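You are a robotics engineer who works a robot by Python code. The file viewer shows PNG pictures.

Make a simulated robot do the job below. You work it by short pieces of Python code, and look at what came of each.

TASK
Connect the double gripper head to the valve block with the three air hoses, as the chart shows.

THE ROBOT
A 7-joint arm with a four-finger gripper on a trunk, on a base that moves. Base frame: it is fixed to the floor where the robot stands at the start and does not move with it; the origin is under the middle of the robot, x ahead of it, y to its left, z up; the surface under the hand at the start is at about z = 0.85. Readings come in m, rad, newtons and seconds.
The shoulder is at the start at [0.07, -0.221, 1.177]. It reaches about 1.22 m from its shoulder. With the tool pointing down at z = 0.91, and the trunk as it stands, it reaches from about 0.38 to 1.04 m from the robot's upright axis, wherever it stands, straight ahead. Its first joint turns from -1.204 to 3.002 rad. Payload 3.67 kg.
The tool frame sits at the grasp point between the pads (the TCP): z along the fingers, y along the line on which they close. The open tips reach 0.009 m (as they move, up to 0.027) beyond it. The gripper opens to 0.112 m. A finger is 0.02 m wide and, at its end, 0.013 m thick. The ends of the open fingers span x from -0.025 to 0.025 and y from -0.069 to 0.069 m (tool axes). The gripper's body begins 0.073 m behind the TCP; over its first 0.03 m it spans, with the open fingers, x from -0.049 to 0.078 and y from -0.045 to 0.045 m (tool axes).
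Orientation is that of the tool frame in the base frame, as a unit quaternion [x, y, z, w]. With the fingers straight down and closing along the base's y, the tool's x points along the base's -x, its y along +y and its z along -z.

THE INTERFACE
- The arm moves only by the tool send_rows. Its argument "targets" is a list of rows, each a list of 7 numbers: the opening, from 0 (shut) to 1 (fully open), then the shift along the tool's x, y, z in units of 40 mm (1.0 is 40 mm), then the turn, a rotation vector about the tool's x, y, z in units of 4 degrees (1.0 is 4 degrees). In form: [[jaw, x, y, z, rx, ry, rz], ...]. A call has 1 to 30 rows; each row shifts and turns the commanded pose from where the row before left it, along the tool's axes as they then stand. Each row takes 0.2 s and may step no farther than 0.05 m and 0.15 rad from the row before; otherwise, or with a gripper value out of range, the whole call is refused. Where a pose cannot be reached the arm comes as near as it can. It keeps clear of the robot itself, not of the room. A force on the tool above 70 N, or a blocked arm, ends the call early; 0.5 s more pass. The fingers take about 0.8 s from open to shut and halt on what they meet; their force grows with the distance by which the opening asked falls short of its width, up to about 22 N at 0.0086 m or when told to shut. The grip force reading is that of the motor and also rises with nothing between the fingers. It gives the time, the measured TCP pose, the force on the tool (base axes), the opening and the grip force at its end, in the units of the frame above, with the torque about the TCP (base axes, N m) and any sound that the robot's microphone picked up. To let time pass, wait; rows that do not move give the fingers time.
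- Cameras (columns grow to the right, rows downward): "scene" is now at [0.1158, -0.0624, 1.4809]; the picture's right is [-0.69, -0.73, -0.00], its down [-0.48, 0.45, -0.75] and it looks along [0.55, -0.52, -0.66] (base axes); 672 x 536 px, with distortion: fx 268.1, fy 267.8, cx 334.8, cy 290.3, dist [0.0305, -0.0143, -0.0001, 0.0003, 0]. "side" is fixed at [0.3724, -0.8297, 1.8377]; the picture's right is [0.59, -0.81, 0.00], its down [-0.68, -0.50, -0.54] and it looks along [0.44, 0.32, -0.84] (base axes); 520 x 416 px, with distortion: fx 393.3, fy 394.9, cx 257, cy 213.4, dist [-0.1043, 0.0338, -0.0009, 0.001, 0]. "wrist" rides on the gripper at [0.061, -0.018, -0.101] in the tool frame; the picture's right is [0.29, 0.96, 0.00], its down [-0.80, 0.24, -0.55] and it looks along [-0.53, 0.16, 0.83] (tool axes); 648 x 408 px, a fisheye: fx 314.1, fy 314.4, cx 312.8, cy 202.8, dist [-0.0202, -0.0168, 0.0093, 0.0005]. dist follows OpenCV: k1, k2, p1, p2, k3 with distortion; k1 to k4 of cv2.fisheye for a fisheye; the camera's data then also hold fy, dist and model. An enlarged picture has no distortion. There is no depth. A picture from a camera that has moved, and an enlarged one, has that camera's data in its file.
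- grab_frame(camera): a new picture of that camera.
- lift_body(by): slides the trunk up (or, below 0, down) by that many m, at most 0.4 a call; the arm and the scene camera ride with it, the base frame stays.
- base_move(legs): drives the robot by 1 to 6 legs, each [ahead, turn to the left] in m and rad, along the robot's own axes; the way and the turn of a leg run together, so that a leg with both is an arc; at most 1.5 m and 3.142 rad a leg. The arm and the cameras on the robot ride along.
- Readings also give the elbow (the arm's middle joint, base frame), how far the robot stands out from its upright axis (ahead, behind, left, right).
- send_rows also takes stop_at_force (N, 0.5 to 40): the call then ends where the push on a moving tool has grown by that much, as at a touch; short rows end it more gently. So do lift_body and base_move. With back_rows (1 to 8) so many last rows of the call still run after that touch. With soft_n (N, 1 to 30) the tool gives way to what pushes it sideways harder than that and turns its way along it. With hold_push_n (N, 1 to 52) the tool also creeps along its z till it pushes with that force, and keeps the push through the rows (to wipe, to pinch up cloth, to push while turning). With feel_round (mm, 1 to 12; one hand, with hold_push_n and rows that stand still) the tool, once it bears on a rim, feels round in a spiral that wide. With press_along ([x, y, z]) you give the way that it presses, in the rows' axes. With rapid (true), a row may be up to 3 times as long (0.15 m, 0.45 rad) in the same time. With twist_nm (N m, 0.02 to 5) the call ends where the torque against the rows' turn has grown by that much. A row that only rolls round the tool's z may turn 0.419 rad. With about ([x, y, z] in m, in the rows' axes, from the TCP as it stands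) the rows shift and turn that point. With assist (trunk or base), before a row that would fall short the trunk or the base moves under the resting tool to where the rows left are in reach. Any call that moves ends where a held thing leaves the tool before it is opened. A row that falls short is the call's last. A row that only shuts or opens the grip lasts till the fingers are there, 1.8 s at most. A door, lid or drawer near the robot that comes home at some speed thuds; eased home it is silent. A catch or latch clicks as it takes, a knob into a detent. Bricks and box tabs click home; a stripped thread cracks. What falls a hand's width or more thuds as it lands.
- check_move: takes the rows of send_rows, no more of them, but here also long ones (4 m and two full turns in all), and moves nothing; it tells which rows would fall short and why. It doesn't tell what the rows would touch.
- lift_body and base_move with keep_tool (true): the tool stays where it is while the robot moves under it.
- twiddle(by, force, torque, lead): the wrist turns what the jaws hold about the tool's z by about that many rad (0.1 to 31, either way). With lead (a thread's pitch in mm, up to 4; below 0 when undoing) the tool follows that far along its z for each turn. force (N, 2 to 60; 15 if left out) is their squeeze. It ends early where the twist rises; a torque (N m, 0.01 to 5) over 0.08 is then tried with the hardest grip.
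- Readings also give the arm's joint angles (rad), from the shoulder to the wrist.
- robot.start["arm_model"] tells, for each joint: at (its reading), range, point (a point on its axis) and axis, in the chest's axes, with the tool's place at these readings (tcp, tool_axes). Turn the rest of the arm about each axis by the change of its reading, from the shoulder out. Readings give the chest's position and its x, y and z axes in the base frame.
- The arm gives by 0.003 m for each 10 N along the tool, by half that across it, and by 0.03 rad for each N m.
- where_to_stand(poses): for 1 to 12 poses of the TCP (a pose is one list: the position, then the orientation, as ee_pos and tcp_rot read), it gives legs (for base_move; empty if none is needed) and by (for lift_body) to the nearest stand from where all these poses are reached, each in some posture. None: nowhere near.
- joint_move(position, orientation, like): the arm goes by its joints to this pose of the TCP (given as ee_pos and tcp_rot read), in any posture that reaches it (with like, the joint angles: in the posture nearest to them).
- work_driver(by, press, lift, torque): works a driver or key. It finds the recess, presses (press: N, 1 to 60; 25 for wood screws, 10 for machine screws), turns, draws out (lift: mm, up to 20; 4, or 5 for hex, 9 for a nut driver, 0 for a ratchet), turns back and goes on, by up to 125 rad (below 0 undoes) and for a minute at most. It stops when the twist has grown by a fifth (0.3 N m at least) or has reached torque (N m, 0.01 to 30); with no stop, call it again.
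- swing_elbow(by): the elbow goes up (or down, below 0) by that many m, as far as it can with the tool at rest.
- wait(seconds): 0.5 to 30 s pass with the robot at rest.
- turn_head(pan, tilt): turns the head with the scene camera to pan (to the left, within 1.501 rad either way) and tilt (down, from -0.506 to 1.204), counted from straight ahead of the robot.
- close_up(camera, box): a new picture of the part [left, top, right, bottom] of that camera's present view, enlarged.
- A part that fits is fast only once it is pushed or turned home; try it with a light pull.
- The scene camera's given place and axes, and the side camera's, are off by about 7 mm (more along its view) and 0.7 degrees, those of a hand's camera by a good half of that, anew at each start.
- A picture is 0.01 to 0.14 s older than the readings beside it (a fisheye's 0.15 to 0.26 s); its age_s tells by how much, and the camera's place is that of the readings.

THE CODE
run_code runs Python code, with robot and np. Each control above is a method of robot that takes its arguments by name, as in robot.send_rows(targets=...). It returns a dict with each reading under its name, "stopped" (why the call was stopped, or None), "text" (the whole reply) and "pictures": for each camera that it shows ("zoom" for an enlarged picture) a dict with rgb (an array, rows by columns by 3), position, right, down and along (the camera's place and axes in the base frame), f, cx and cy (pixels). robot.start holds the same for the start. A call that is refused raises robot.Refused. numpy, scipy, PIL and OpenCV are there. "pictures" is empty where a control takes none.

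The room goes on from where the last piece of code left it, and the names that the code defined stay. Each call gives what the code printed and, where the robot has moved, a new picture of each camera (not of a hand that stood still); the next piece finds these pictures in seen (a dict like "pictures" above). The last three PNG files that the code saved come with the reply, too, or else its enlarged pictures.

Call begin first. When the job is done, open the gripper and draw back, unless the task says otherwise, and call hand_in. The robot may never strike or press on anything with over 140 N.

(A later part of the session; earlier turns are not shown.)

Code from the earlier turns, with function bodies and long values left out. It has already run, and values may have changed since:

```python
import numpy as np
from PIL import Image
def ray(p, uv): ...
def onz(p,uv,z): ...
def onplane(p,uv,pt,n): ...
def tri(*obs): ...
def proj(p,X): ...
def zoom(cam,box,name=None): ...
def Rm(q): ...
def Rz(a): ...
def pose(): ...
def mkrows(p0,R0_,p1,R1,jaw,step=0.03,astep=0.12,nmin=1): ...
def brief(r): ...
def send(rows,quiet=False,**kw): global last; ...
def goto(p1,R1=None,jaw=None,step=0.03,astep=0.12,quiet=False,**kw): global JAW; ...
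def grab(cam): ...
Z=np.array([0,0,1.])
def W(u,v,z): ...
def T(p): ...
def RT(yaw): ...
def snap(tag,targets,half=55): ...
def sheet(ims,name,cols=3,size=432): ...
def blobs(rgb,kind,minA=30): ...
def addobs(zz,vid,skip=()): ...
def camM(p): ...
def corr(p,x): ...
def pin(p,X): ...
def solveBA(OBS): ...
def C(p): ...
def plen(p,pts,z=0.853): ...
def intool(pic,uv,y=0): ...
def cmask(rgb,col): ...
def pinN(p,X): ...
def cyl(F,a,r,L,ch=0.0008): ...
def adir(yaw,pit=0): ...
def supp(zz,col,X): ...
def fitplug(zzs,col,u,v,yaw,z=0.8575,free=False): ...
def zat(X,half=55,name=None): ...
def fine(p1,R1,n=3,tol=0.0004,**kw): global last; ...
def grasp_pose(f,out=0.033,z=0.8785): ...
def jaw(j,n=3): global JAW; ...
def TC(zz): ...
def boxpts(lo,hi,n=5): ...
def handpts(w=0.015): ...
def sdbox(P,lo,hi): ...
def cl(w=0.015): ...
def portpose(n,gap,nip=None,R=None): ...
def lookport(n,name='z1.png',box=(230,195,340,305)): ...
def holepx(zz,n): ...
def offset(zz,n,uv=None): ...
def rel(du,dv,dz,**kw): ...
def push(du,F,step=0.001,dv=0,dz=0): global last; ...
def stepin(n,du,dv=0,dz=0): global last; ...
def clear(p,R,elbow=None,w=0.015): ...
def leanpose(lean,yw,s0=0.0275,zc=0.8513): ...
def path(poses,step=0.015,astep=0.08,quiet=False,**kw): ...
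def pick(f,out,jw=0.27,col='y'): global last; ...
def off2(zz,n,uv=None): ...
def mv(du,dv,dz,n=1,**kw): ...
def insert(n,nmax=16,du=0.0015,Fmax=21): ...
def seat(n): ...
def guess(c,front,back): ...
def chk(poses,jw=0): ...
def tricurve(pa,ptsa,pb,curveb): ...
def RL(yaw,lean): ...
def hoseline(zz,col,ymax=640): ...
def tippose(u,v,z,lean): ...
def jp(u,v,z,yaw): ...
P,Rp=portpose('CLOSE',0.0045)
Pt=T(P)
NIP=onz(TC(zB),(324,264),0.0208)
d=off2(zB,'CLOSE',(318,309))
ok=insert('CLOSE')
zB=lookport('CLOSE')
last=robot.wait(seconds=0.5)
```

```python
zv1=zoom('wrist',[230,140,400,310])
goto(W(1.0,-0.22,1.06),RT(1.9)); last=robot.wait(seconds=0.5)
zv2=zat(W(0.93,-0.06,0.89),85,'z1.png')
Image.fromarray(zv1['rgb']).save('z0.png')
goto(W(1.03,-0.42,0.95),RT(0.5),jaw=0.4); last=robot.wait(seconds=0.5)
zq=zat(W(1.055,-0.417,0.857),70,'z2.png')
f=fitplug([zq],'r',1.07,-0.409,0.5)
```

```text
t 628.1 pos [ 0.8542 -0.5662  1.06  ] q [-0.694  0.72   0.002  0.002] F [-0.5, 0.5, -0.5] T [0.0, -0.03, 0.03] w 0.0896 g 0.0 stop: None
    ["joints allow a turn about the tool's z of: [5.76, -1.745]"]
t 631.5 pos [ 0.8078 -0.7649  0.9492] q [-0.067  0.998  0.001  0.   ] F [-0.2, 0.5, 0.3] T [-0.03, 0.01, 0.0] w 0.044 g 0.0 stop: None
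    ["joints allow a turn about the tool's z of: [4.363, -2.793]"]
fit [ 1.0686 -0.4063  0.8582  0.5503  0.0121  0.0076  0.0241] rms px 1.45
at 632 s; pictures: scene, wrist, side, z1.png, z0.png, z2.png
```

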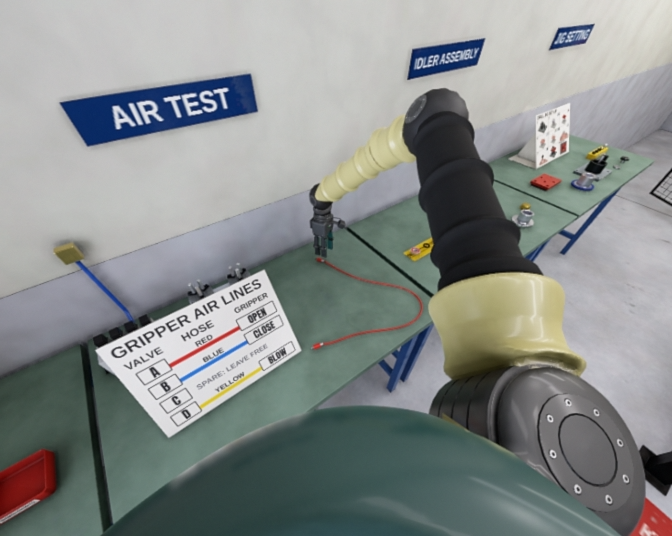

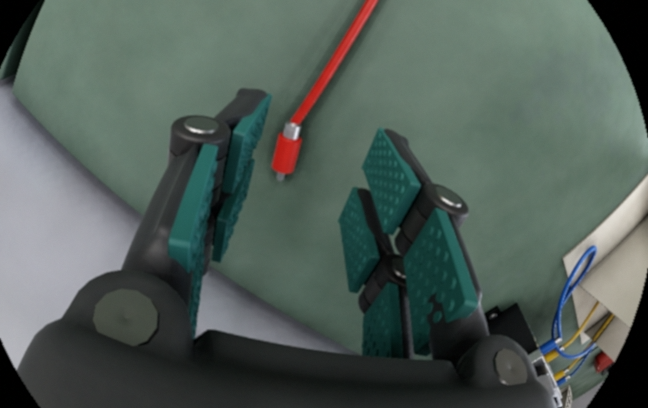

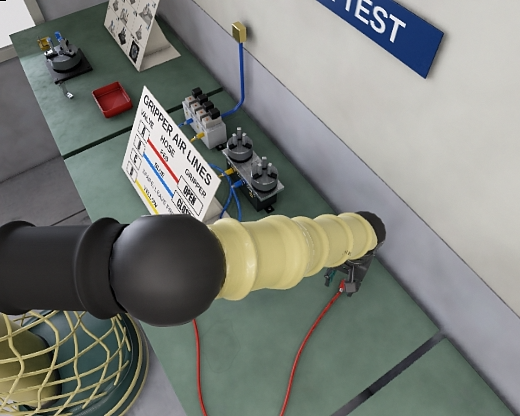

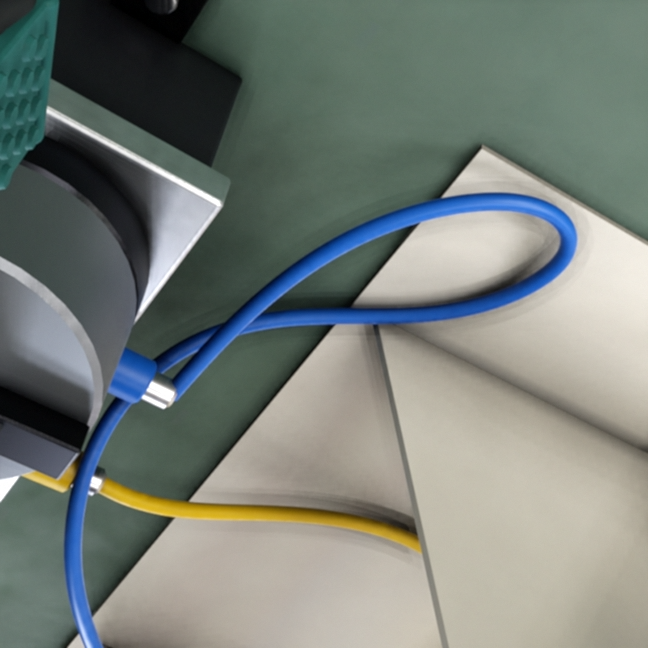

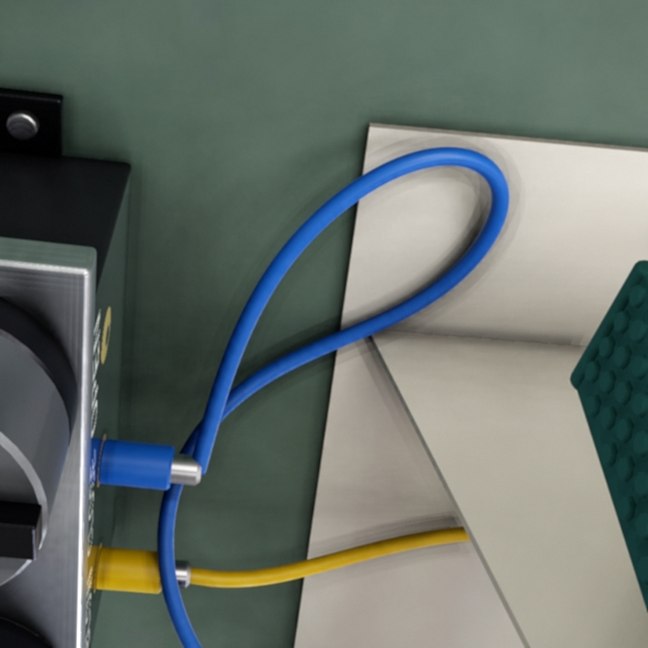

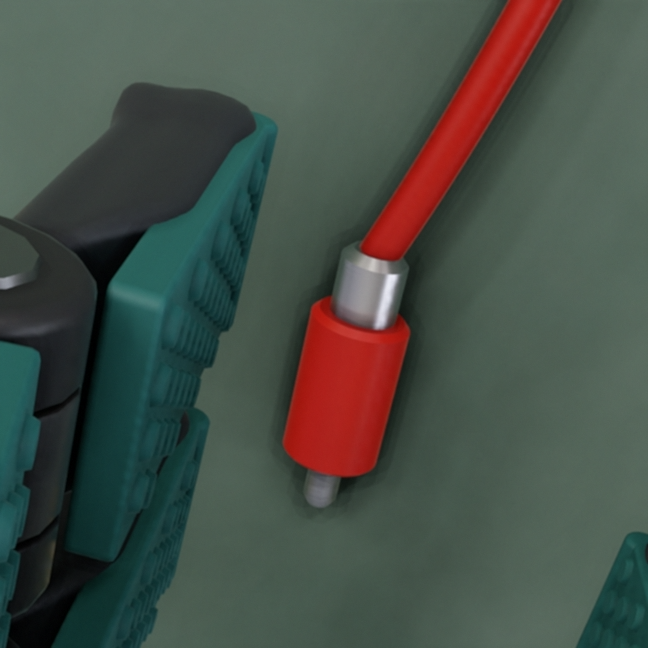

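```python
HB=tricurve(C(zv1),[(203,455),(222,385),(255,305),(305,235),(370,183)],C(zv2),[(178,390),(205,355),(245,318),(300,270),(360,235),(430,210),(500,203),(545,210)])
zz=pick(f,0.036,jw=0.3,col='r')
```

```text
(203, 455) [ 0.9587 -0.0064  0.9006] [0.0001, 0.0001]
(222, 385) [ 0.9549 -0.0314  0.8924] [0.0001, 0.0001]
(255, 305) [ 0.947  -0.0591  0.8829] [0.0001, 0.0001]
(305, 235) [ 0.9338 -0.0856  0.8782] [0.0, 0.0]
(370, 183) [ 0.9155 -0.1041  0.8725] [0.0001, 0.0001]
fit [ 1.0691 -0.407   0.8583  0.5471  0.0279  0.0076  0.0241] rms px 1.61
corr [-0.0008 -0.0027 -0.0208]
t 635.8 pos [ 0.8121 -0.771   0.8792] q [-0.091  0.996  0.002 -0.002] F [-0.3, -0.5, -0.4] T [-0.01, -0.01, 0.01] w 0.0335 g 0.0 stop: None
    ["joints allow a turn about the tool's z of: [4.363, -2.618]"]
at 636 s; pictures: scene, wrist, side, z1.png, z2.png
```

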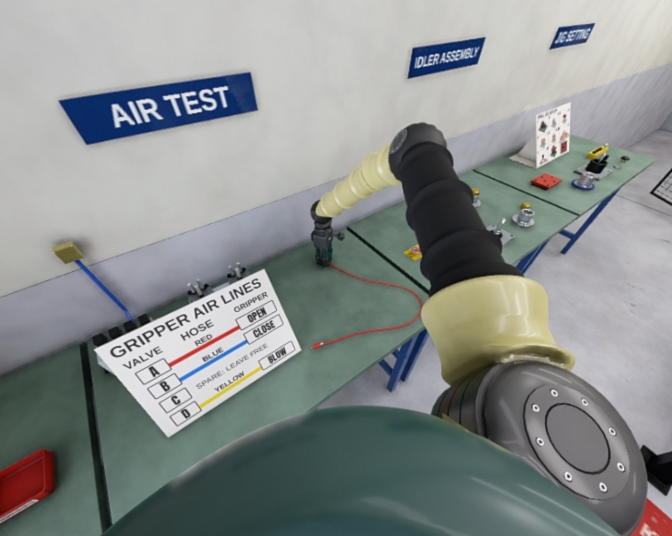

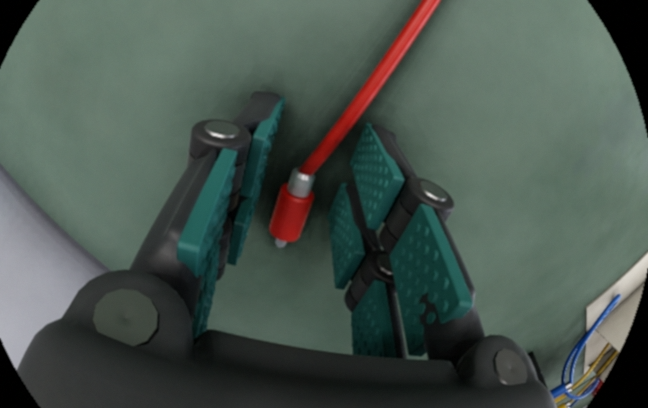

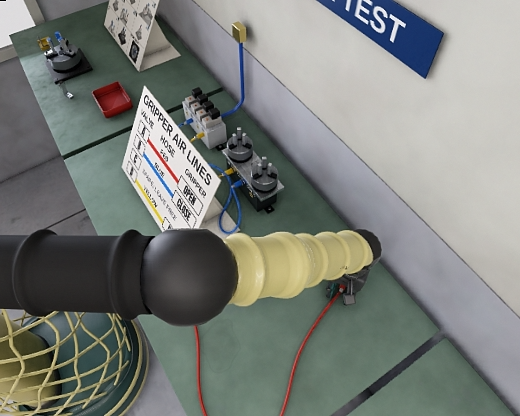

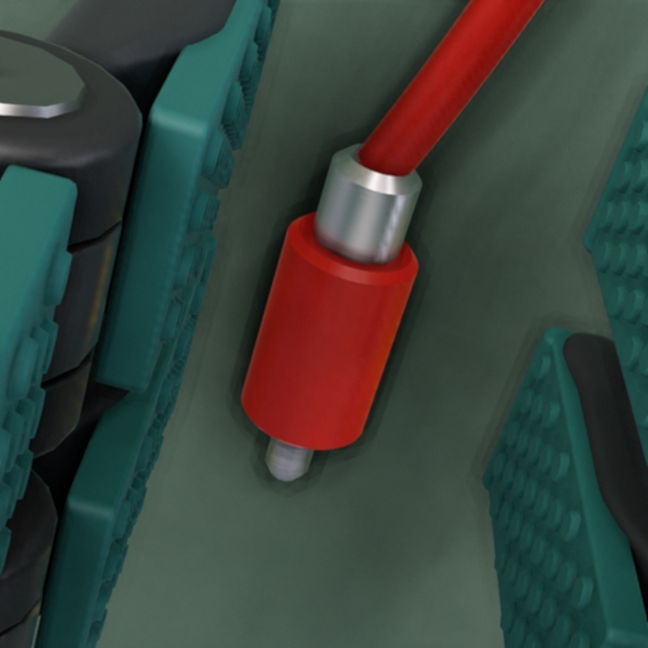

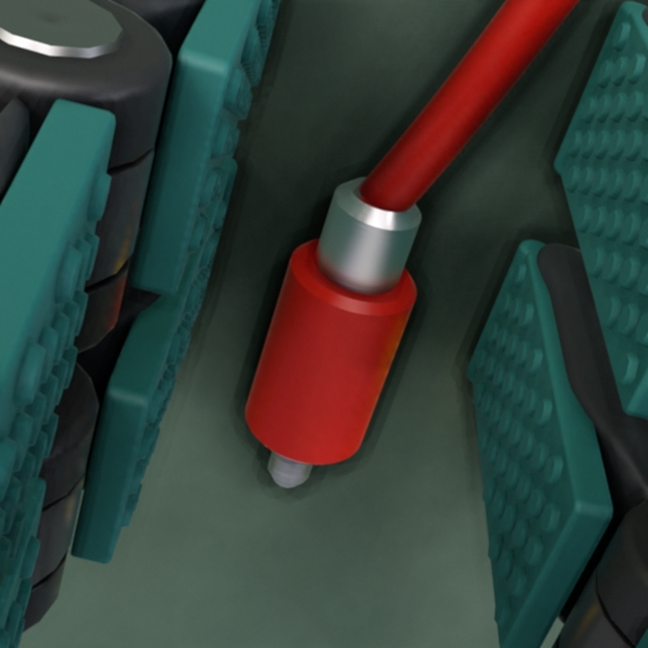

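```python
z_a=pose()[0][2]
jaw(0.17,2); z_b=pose()[0][2]; jaw(0.0,4); zgrip=np.mean([z_a,z_b,pose()[0][2]]); print(zgrip)
goto(pose()[0]+Z*0.05,step=0.01)
zg2=zoom('wrist',[235,150,355,270],'z1.png')
ps=[(W(1.01,-0.3,0.94),RT(0.5)),(W(0.96,-0.2,0.935),RT(0.3)),(W(0.943,-0.15,0.93),RT(0.0))]
path(ps,step=0.01); cl()
last=robot.wait(seconds=0.5)
zoom('side',[170,130,360,416],'z3.png')
```

```text
t 636.5 pos [ 0.8124 -0.7709  0.8772] q [-0.091  0.996  0.004 -0.002] F [-0.7, 0.3, 0.8] T [0.02, -0.01, -0.03] w 0.0184 g 0.2 stop: None
    ['mean force: [0.24, -0.15, 0.06]', "joints allow a turn about the tool's z of: [4.363, -2.618]"]
t 637.7 pos [ 0.8124 -0.7708  0.8776] q [-0.091  0.996  0.002  0.   ] F [-0.6, -0.5, -0.6] T [-0.03, 0.01, -0.03] w 0.0148 g 21.9 stop: None
    ['mean force: [-0.02, -0.1, 0.02]', "joints allow a turn about the tool's z of: [4.363, -2.618]"]
0.878
t 639.4 pos [ 0.8122 -0.7722  0.9279] q [-0.09   0.996  0.002  0.   ] F [0.1, 0.1, 0.2] T [-0.02, -0.01, -0.03] w 0.0148 g 21.9 stop: None
    ["joints allow a turn about the tool's z of: [4.363, -2.618]"]
t 646.5 pos [ 0.8269 -0.48    0.9314] q [ 0.183  0.983 -0.001  0.   ] F [0.4, -0.7, -0.6] T [-0.03, 0.01, -0.02] w 0.0148 g 21.7 stop: None
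    ["joints allow a turn about the tool's z of: [3.84, -3.84]"]
at [ 0.9444 -0.1494  0.9314] clear [(21, 'knuck', 'plate'), (30, 'fing', 'plate'), (30, 'knuck', 'head'), (31, 'cam', 'chart')] elbow [ 0.7212 -0.2588  1.5637]
at 647 s; pictures: scene, wrist, side, z1.png, z3.png
```

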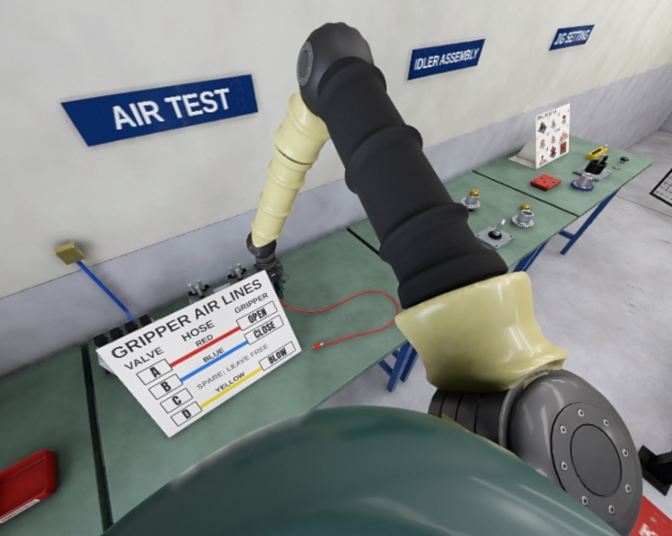

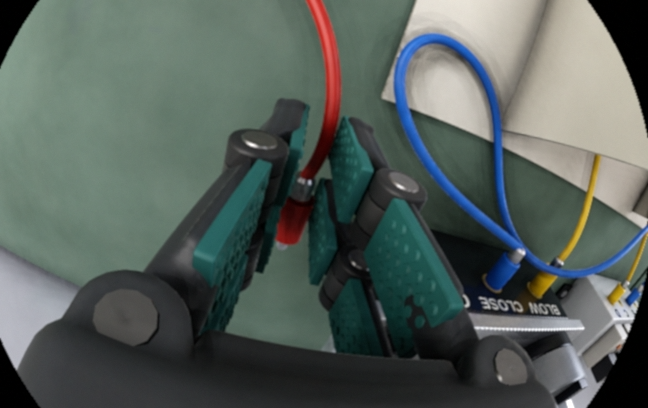

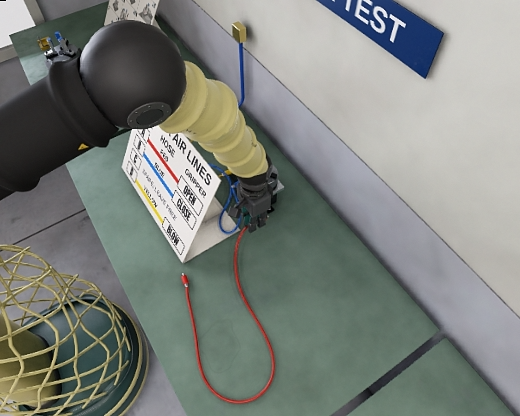

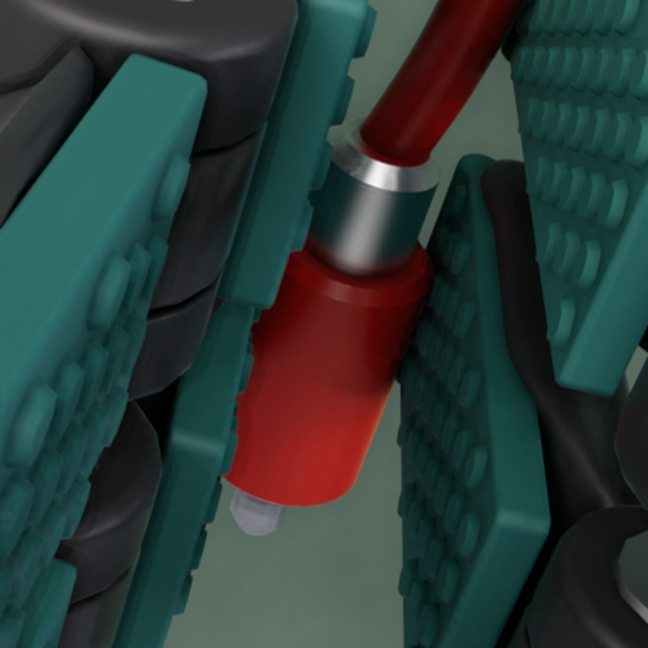

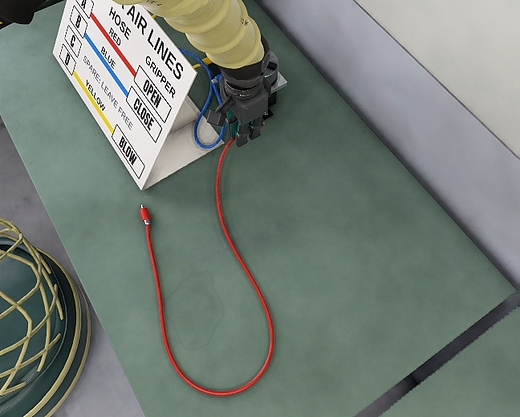

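```python
NIP=onz(TC(zg2),(257,509),0.0207); print(NIP)
P,Rp=portpose('OPEN',0.0048); Pt=T(P); print(Pt,clear(P,Rp,last['elbow']))
path([(W(Pt[0],-0.13,0.93),Rp),(W(Pt[0],Pt[1],0.93),Rp),(P,Rp)],step=0.005,stop_at_force=3); cl()
last=robot.wait(seconds=0.5); brief(last)
zB=lookport('OPEN')
zoom('side',[195,150,290,250],'z3.png')
```

```text
[-0.0444  0.0005  0.0207]
[ 0.9413 -0.0554  0.9205] [(10, 'box', 'baseR'), (11, 'cam', 'chart'), (14, 'box', 'chuckR'), (20, 'box', 'jawR')]
t 651.6 pos [ 0.8571 -0.392   0.9196] q [0.182 0.983 0.    0.   ] F [0.3, -0.5, 0.2] T [0.01, -0.01, 0.02] w 0.0148 g 21.5 stop: None
    ["joints allow a turn about the tool's z of: [3.491, -4.014]"]
at [ 0.9408 -0.0565  0.9196] clear [(10, 'box', 'baseR'), (11, 'cam', 'chart'), (13, 'box', 'chuckR'), (20, 'ball', 'chart')] elbow [ 0.7378 -0.1871  1.5581]
t 652.2 pos [ 0.8567 -0.3901  0.9201] q [ 0.182  0.983 -0.001 -0.001] F [-1.4, 0.0, 0.0] T [0.03, 0.01, -0.03] w 0.0148 g 22.2 stop: None
    ['mean force: [0.08, -0.27, -0.06]']
pred port px [291.2942 345.5899] nip px [315.0121 282.9623]
at 653 s; pictures: scene, wrist, side, z1.png, z3.png
```

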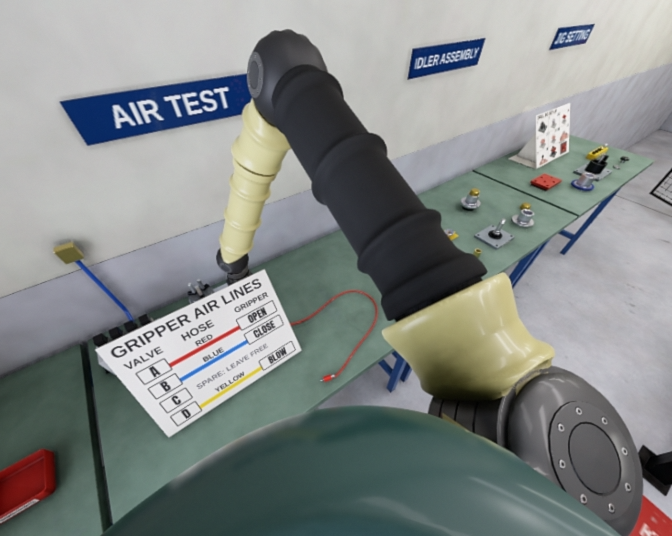

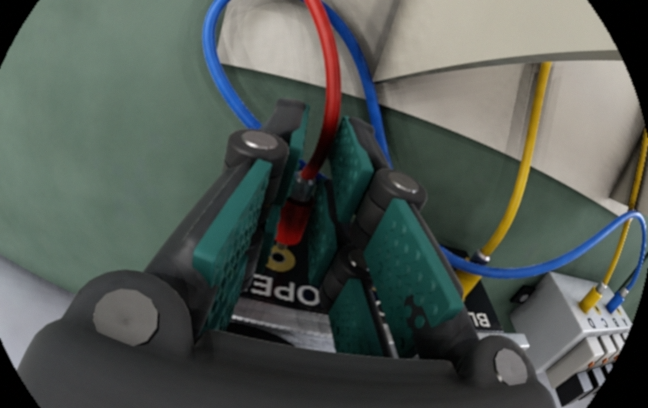

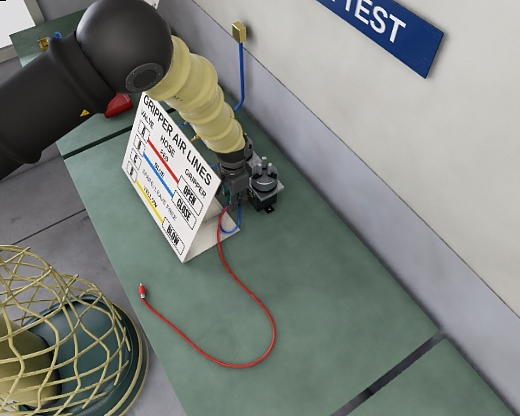

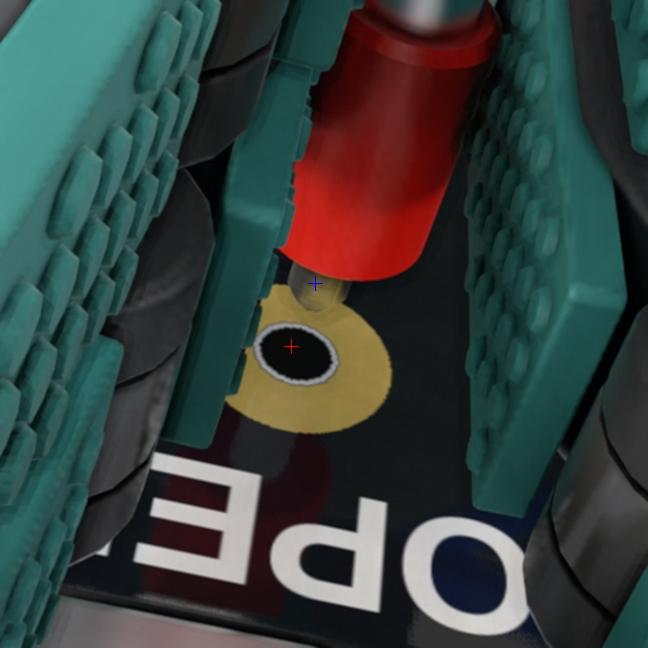

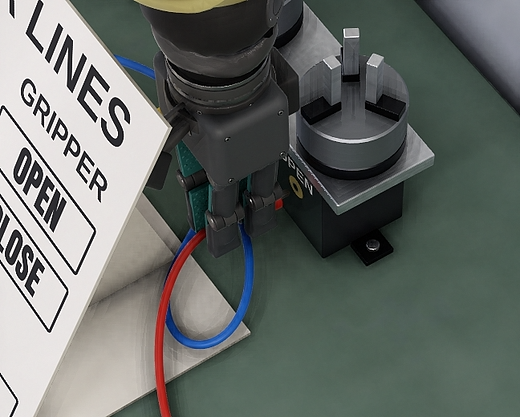

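```python
NIP=onz(TC(zB),(318,281),0.0207); print(NIP)
d=off2(zB,'OPEN',(296,353))
mv(d[0]-0.0047,d[1],d[2],2,stop_at_force=4)
last=robot.wait(seconds=0.5); brief(last)
zB=lookport('OPEN')
```

```text
[-0.0441  0.0007  0.0207]
by readings [ 0.0094 -0.0009  0.0004] with picture [0.0089 0.0002 0.0001]
t 654.6 pos [ 0.8619 -0.3928  0.9198] q [ 0.182  0.983 -0.001 -0.001] F [1.1, 0.2, -0.2] T [-0.01, 0.04, 0.02] w 0.0148 g 21.7 stop: None
    ['mean force: [0.31, 0.23, -0.46]']
pred port px [288.8117 304.825 ] nip px [318. 281.]
at 655 s; pictures: scene, wrist, side, z1.png
```

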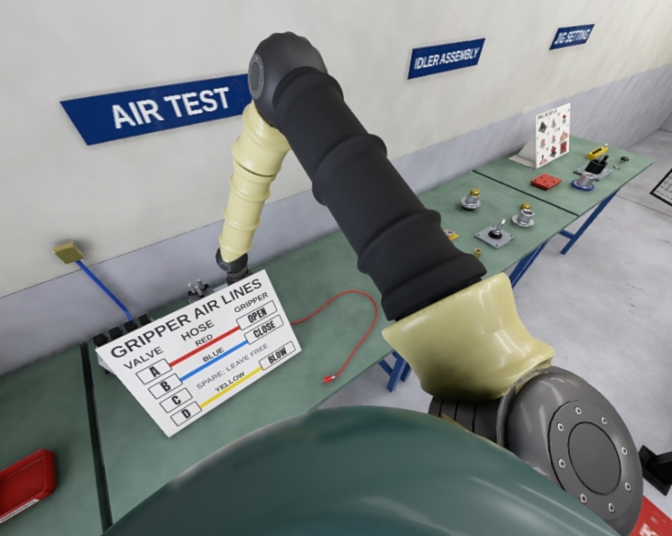

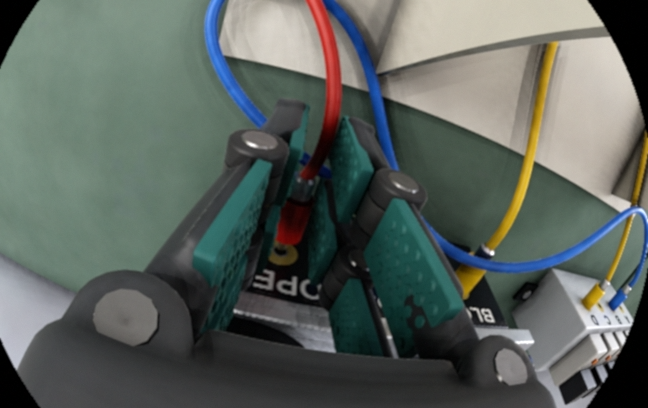

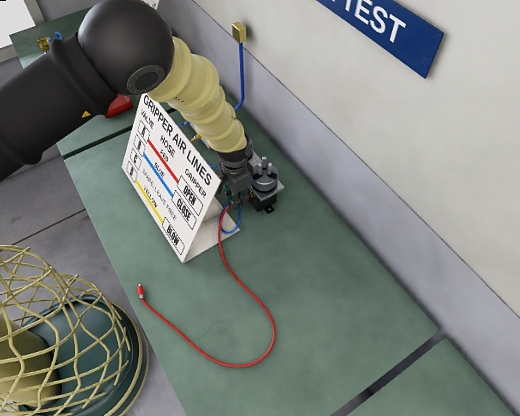

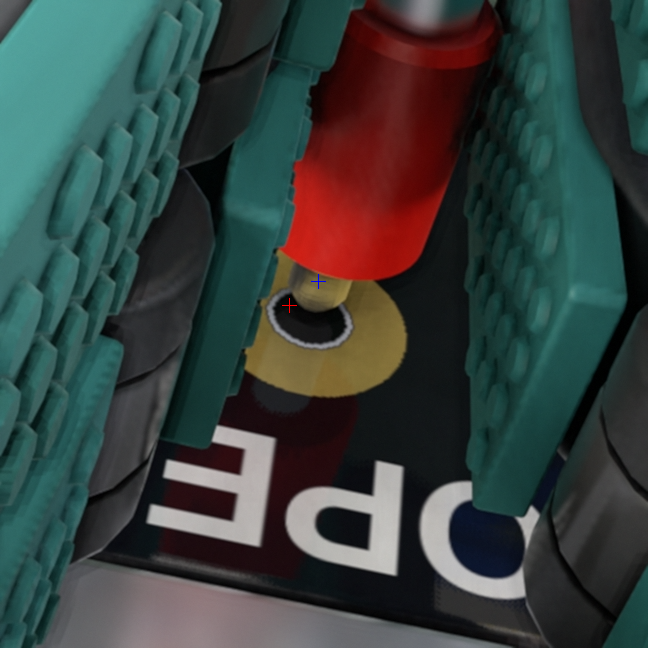

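```python
d=off2(zB,'OPEN',(310,318))
mv(0.0005,d[1]*0.7,d[2]*0.6)
ok=insert('OPEN'); print(ok)
zB=lookport('OPEN')
```

```text
by readings [ 0.0036 -0.0002  0.0007] with picture [0.0037 0.0003 0.0009]
TCP [ 0.9469 -0.0547  0.9203] tip [ 0.0005  0.001  -0.    ] F [-1.1 -1.8  1.5] M [-0.06 -0.02 -0.08] w 0.0148 []
TCP [ 0.9464 -0.0557  0.9196] tip [-0.      0.     -0.0008] F [-2.5 -1.3  1.1] M [-0.02 -0.01 -0.06] w 0.0148 []
TCP [ 0.9489 -0.0546  0.92  ] tip [ 0.0025  0.001  -0.0004] F [-4.2 -2.1  1. ] M [-0.05  0.07 -0.13] w 0.0148 []
TCP [ 0.9494 -0.0546  0.9201] tip [ 0.0029  0.0008 -0.0005] F [-6.  -2.6  1.2] M [-0.06  0.1  -0.11] w 0.0148 []
TCP [ 0.95   -0.0548  0.92  ] tip [ 0.0035  0.0007 -0.0006] F [-7.5 -2.3  1. ] M [-0.04  0.13 -0.1 ] w 0.0148 []
TCP [ 0.9517 -0.0547  0.9205] tip [ 0.0052  0.0008 -0.0002] F [-10.   -1.9   1.5] M [-0.05  0.13 -0.09] w 0.0148 []
TCP [ 0.9519 -0.0547  0.9206] tip [ 0.0054  0.0008 -0.0002] F [-11.   -2.9   1.2] M [-0.05  0.14 -0.11] w 0.0148 []
TCP [ 0.9517 -0.0544  0.9204] tip [ 0.0051  0.0011 -0.0005] F [-13.7  -2.6   1.6] M [-0.06  0.21 -0.08] w 0.0148 []
TCP [ 0.9513 -0.055   0.9207] tip [ 0.0046  0.0005 -0.0003] F [-15.9  -3.    1.6] M [-0.1   0.22 -0.13] w 0.0148 []
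TCP [ 0.9569 -0.0546  0.9204] tip [ 0.0104  0.0008 -0.0004] F [-12.   -2.5   1. ] M [-0.05  0.18 -0.06] w 0.0148 ['heard: snap']
True
pred port px [323.6936 226.7728] nip px [318. 281.]
at 665 s; pictures: scene, wrist, side, z1.png
```

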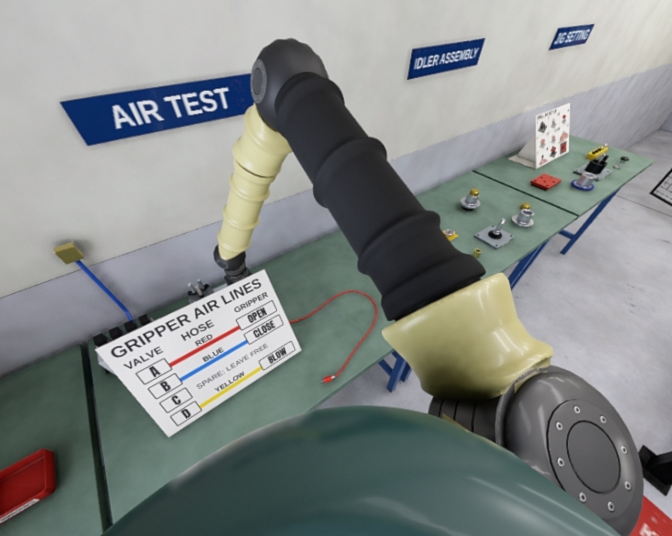

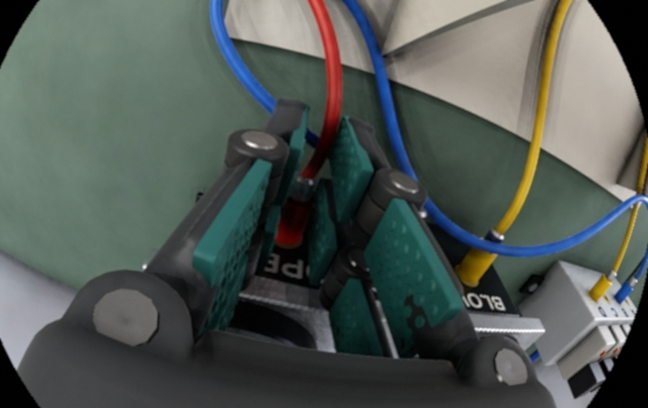

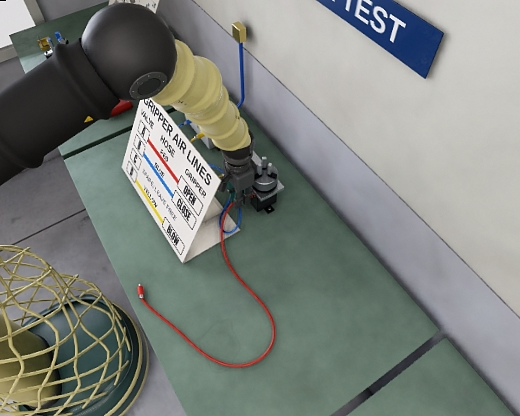

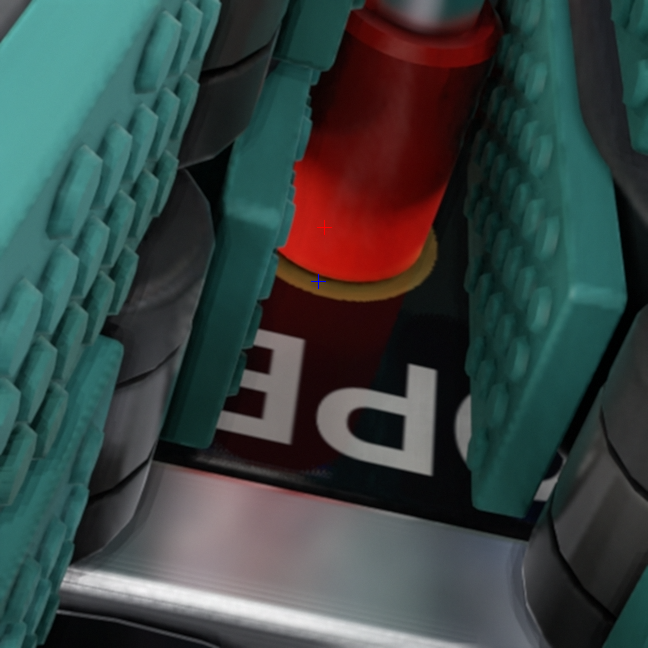

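```python
seat('OPEN')
jaw(0.22,4)
goto(W(0.954,-0.055,0.957),step=0.008,stop_at_force=3); cl(0.026)
zoom('wrist',[180,0,480,300],'z2.png')
if not last['stopped']:
    goto(W(0.954,-0.19,0.957),step=0.015,stop_at_force=3); cl(0.026)
goto(W(0.90,-0.25,1.05),RT(0.5),jaw=0.5)
goto(W(0.66,-0.22,1.0),RT(1.6)); cl(0.056); last=robot.wait(seconds=0.5); print(last['joint angles'])
zq=zat(W(0.60,-0.16,0.857),80,'z3.png')
```

```text
TCP [ 0.9572 -0.0545  0.9204] tip [ 0.0106  0.0009 -0.0004] F [-13.9  -4.1   1.5] M [-0.1   0.24 -0.15] w 0.0148 []
TCP [ 0.9572 -0.0545  0.9205] tip [ 0.0105  0.001  -0.0005] F [-16.3  -4.1   1.9] M [-0.07  0.27 -0.16] w 0.0148 []
TCP [ 0.9571 -0.0547  0.9203] tip [ 0.0106  0.0009 -0.0005] F [-9.4 -2.4  0.4] M [-0.02  0.16 -0.02] w 0.0148 []
TCP [ 0.957  -0.0547  0.9202] tip [ 0.0105  0.0009 -0.0005] F [-5.  -1.7  0.6] M [-0.01  0.1  -0.02] w 0.0148 []
TCP [ 0.9569 -0.0546  0.92  ] tip [ 0.0106  0.001  -0.0004] F [ 2.7 -2.9 -0.2] M [-0.08  0.   -0.08] w 0.0148 []
TCP [ 0.9569 -0.0548  0.9199] tip [ 0.0105  0.0009 -0.0004] F [ 5.  -1.8 -0.3] M [-0.03 -0.09 -0.02] w 0.0148 []
pred port px [333.1463 210.4396] nip px [318. 281.]
TCP [ 0.9569 -0.0548  0.92  ] tip [ 0.0105  0.0009 -0.0004] F [ 1.9 -1.4  0.7] M [-0.06 -0.09 -0.05] w 0.0148 []
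t 672.0 pos [ 0.8711 -0.3968  0.9203] q [0.183 0.983 0.    0.001] F [-0.1, 0.5, 0.5] T [-0.01, 0.01, -0.01] w 0.0244 g 0.0 stop: None
    ['mean force: [0.35, -0.27, 0.14]', "joints allow a turn about the tool's z of: [3.491, -4.014]"]
t 674.0 pos [ 0.871  -0.3957  0.9549] q [0.183 0.983 0.    0.001] F [0.3, -0.7, 0.8] T [0.02, -0.03, 0.0] w 0.0244 g 0.1 stop: None
    ["joints allow a turn about the tool's z of: [3.491, -4.014]"]
at [ 0.9551 -0.0549  0.9549] clear [(6, 'box', 'jawR'), (6, 'cam', 'chart'), (12, 'fing', 'plate'), (13, 'fing', 'head')] elbow [ 0.7271 -0.2004  1.5796]
t 679.9 pos [ 0.8204 -0.5207  0.9591] q [0.183 0.983 0.    0.001] F [0.2, -0.7, -0.1] T [0.01, 0.01, 0.01] w 0.0248 g 0.0 stop: None
    ["joints allow a turn about the tool's z of: [3.84, -3.84]"]
at [ 0.953  -0.1897  0.9591] clear [(49, 'knuck', 'plate'), (52, 'body', 'chart'), (56, 'fing', 'plate'), (60, 'fl', 'chart')] elbow [ 0.7065 -0.2985  1.5791]
t 681.4 pos [ 0.749  -0.5577  1.049 ] q [-0.067  0.998 -0.001  0.001] F [-0.1, 1.2, 0.3] T [-0.02, -0.02, 0.0] w 0.0557 g 0.1 stop: None
    ["joints allow a turn about the tool's z of: [4.538, -3.142]"]
t 683.9 pos [ 0.5352 -0.4421  0.9999] q [-0.576  0.817  0.003  0.001] F [-0.3, 0.3, 0.4] T [-0.05, 0.01, -0.02] w 0.0557 g 0.1 stop: None
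    ["joints allow a turn about the tool's z of: [3.316, -4.014]"]
at [ 0.6586 -0.2193  0.9999] clear [(115, 'fing', 'chart'), (123, 'knuck', 'chart'), (149, 'body', 'chart'), (167, 'box', 'chart')] elbow [ 0.5986 -0.3884  1.6656]
[2.347, 0.518, 0.045, 2.375, -1.77, -0.394, -0.178]
at 684 s; pictures: scene, wrist, side, z1.png, z2.png, z3.png
```

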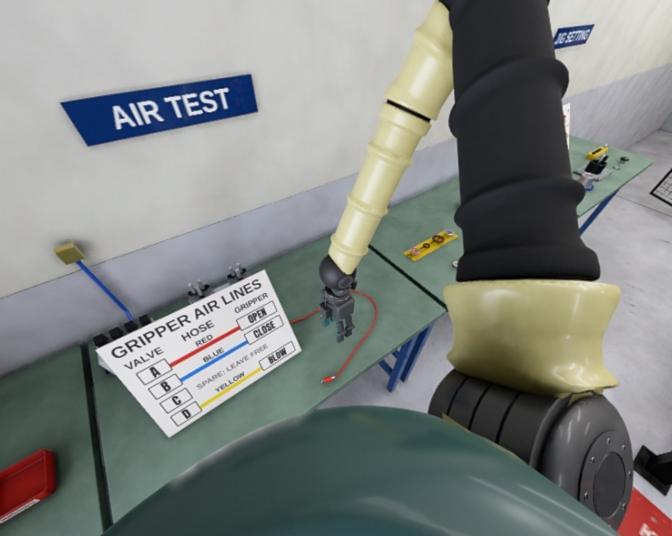

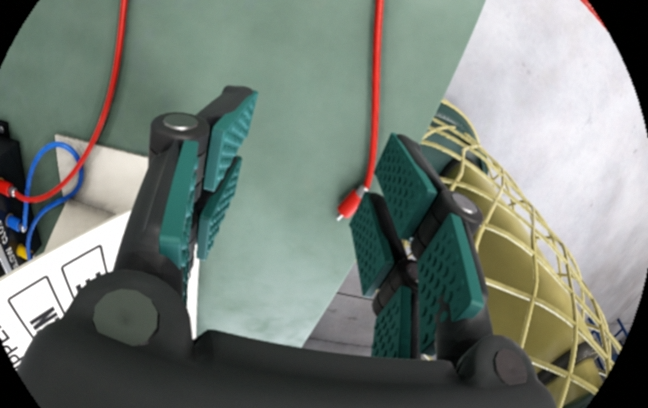

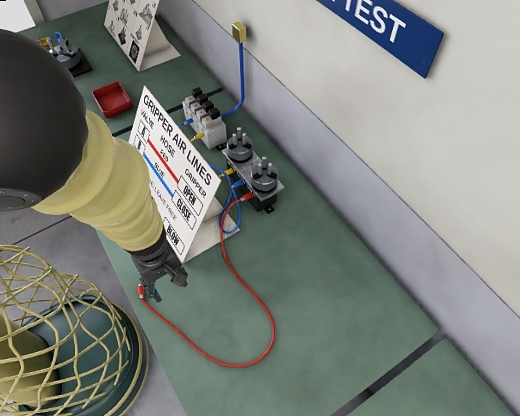

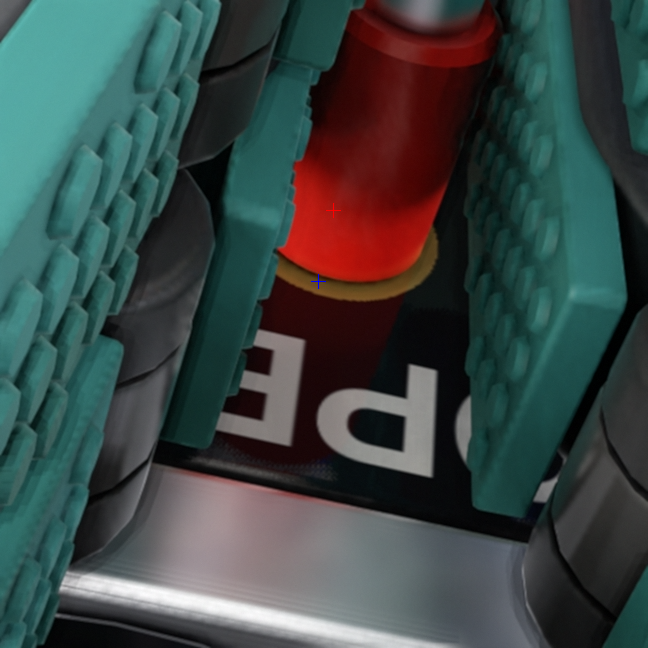

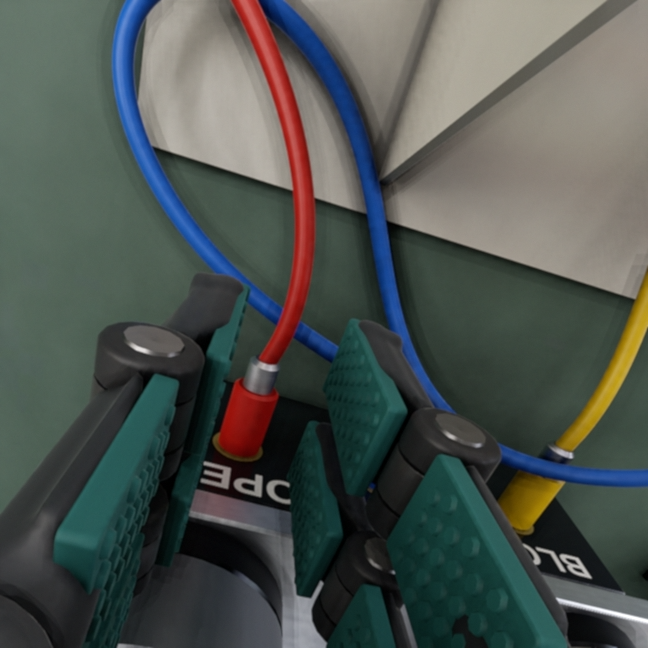

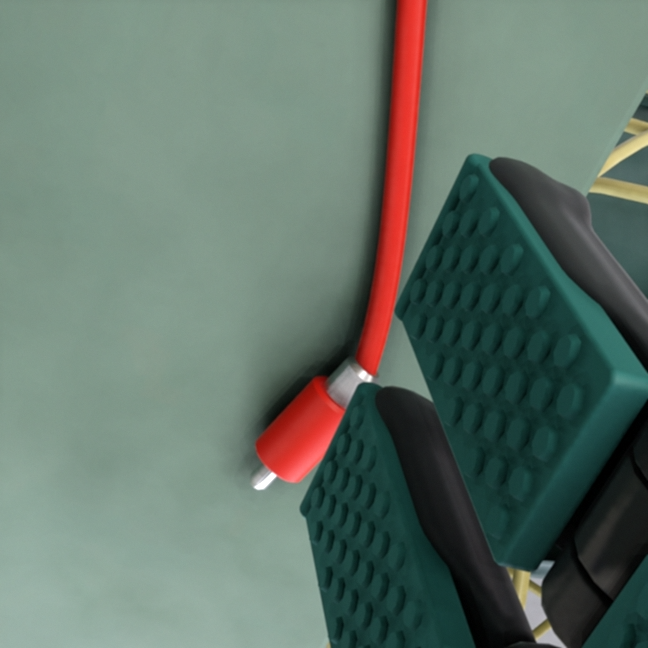

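```python
g=guess(C(zq),(277,462),(335,390)); print(g)
P,Rg=grasp_pose([g[0],g[1],0,g[2]],0.034); print(T(P))
chk([(P+Z*0.05,Rg),(P,Rg)],0.4)
goto(P+Z*0.05,Rg,jaw=0.4,step=0.02); last=robot.wait(seconds=0.5); print(last['joint angles'])
zq=zat(W(g[0],g[1],0.857)-adir(g[2])*0.02,80,'z3.png')
f=fitplug([zq],'r',*g)
```

```text
(np.float64(0.5933491728050675), np.float64(-0.12409038402998482), np.float64(1.3590555800727324))
[ 0.5862 -0.1573  0.8785]
3 every row is in reach
t 686.0 pos [ 0.4932 -0.359   0.9293] q [-0.477  0.879 -0.003 -0.004] F [-1.4, 0.9, 0.3] T [-0.02, -0.01, 0.0] w 0.0443 g 0.1 stop: None
    ["joints allow a turn about the tool's z of: [2.967, -4.363]"]
[2.032, 0.665, 0.298, 2.459, -2.196, -0.716, 0.464]
fit [ 0.5942 -0.1239  0.8575  1.2768  0.0089  0.0076  0.0241] rms px 0.99
at 686 s; pictures: scene, wrist, side, z3.png
```

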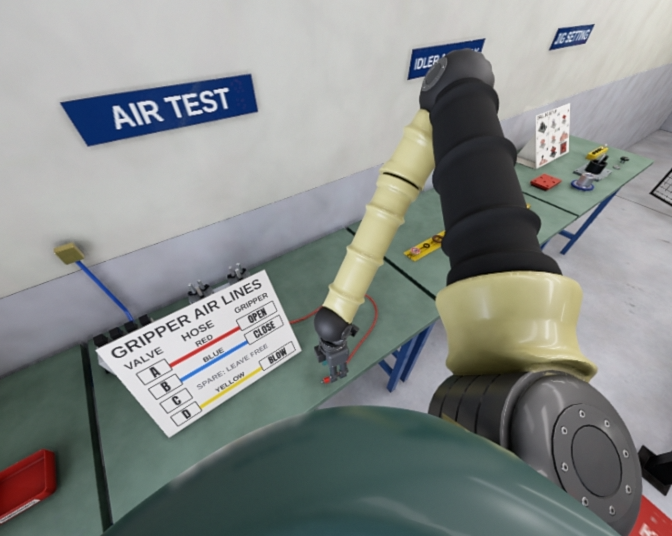

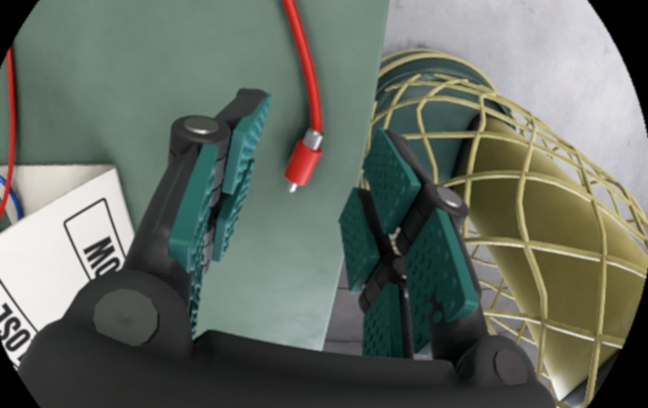

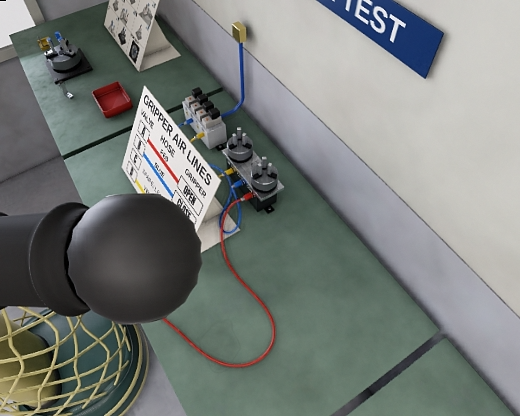

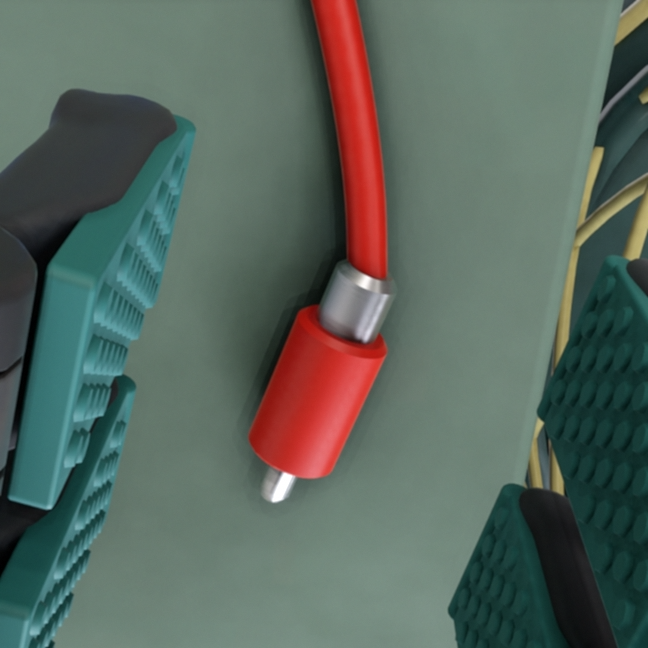

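```python
zz=pick(f,0.0345,jw=0.36,col='r')
print(last['joint angles'])
```

```text
fit [ 0.5949 -0.1235  0.8573  1.2748  0.0062  0.0076  0.0241] rms px 1.74
corr [ 0.0017  0.0004 -0.02  ]
t 689.7 pos [ 0.4882 -0.3552  0.8787] q [-0.438  0.899 -0.001  0.   ] F [-0.4, 0.3, -0.6] T [0.0, -0.02, -0.01] w 0.0405 g 0.0 stop: None
    ["joints allow a turn about the tool's z of: [2.793, -4.363]"]
[1.88, 0.696, 0.351, 2.402, -2.3, -0.754, 0.586]
at 690 s; pictures: scene, wrist, side, z1.png, z2.png
```

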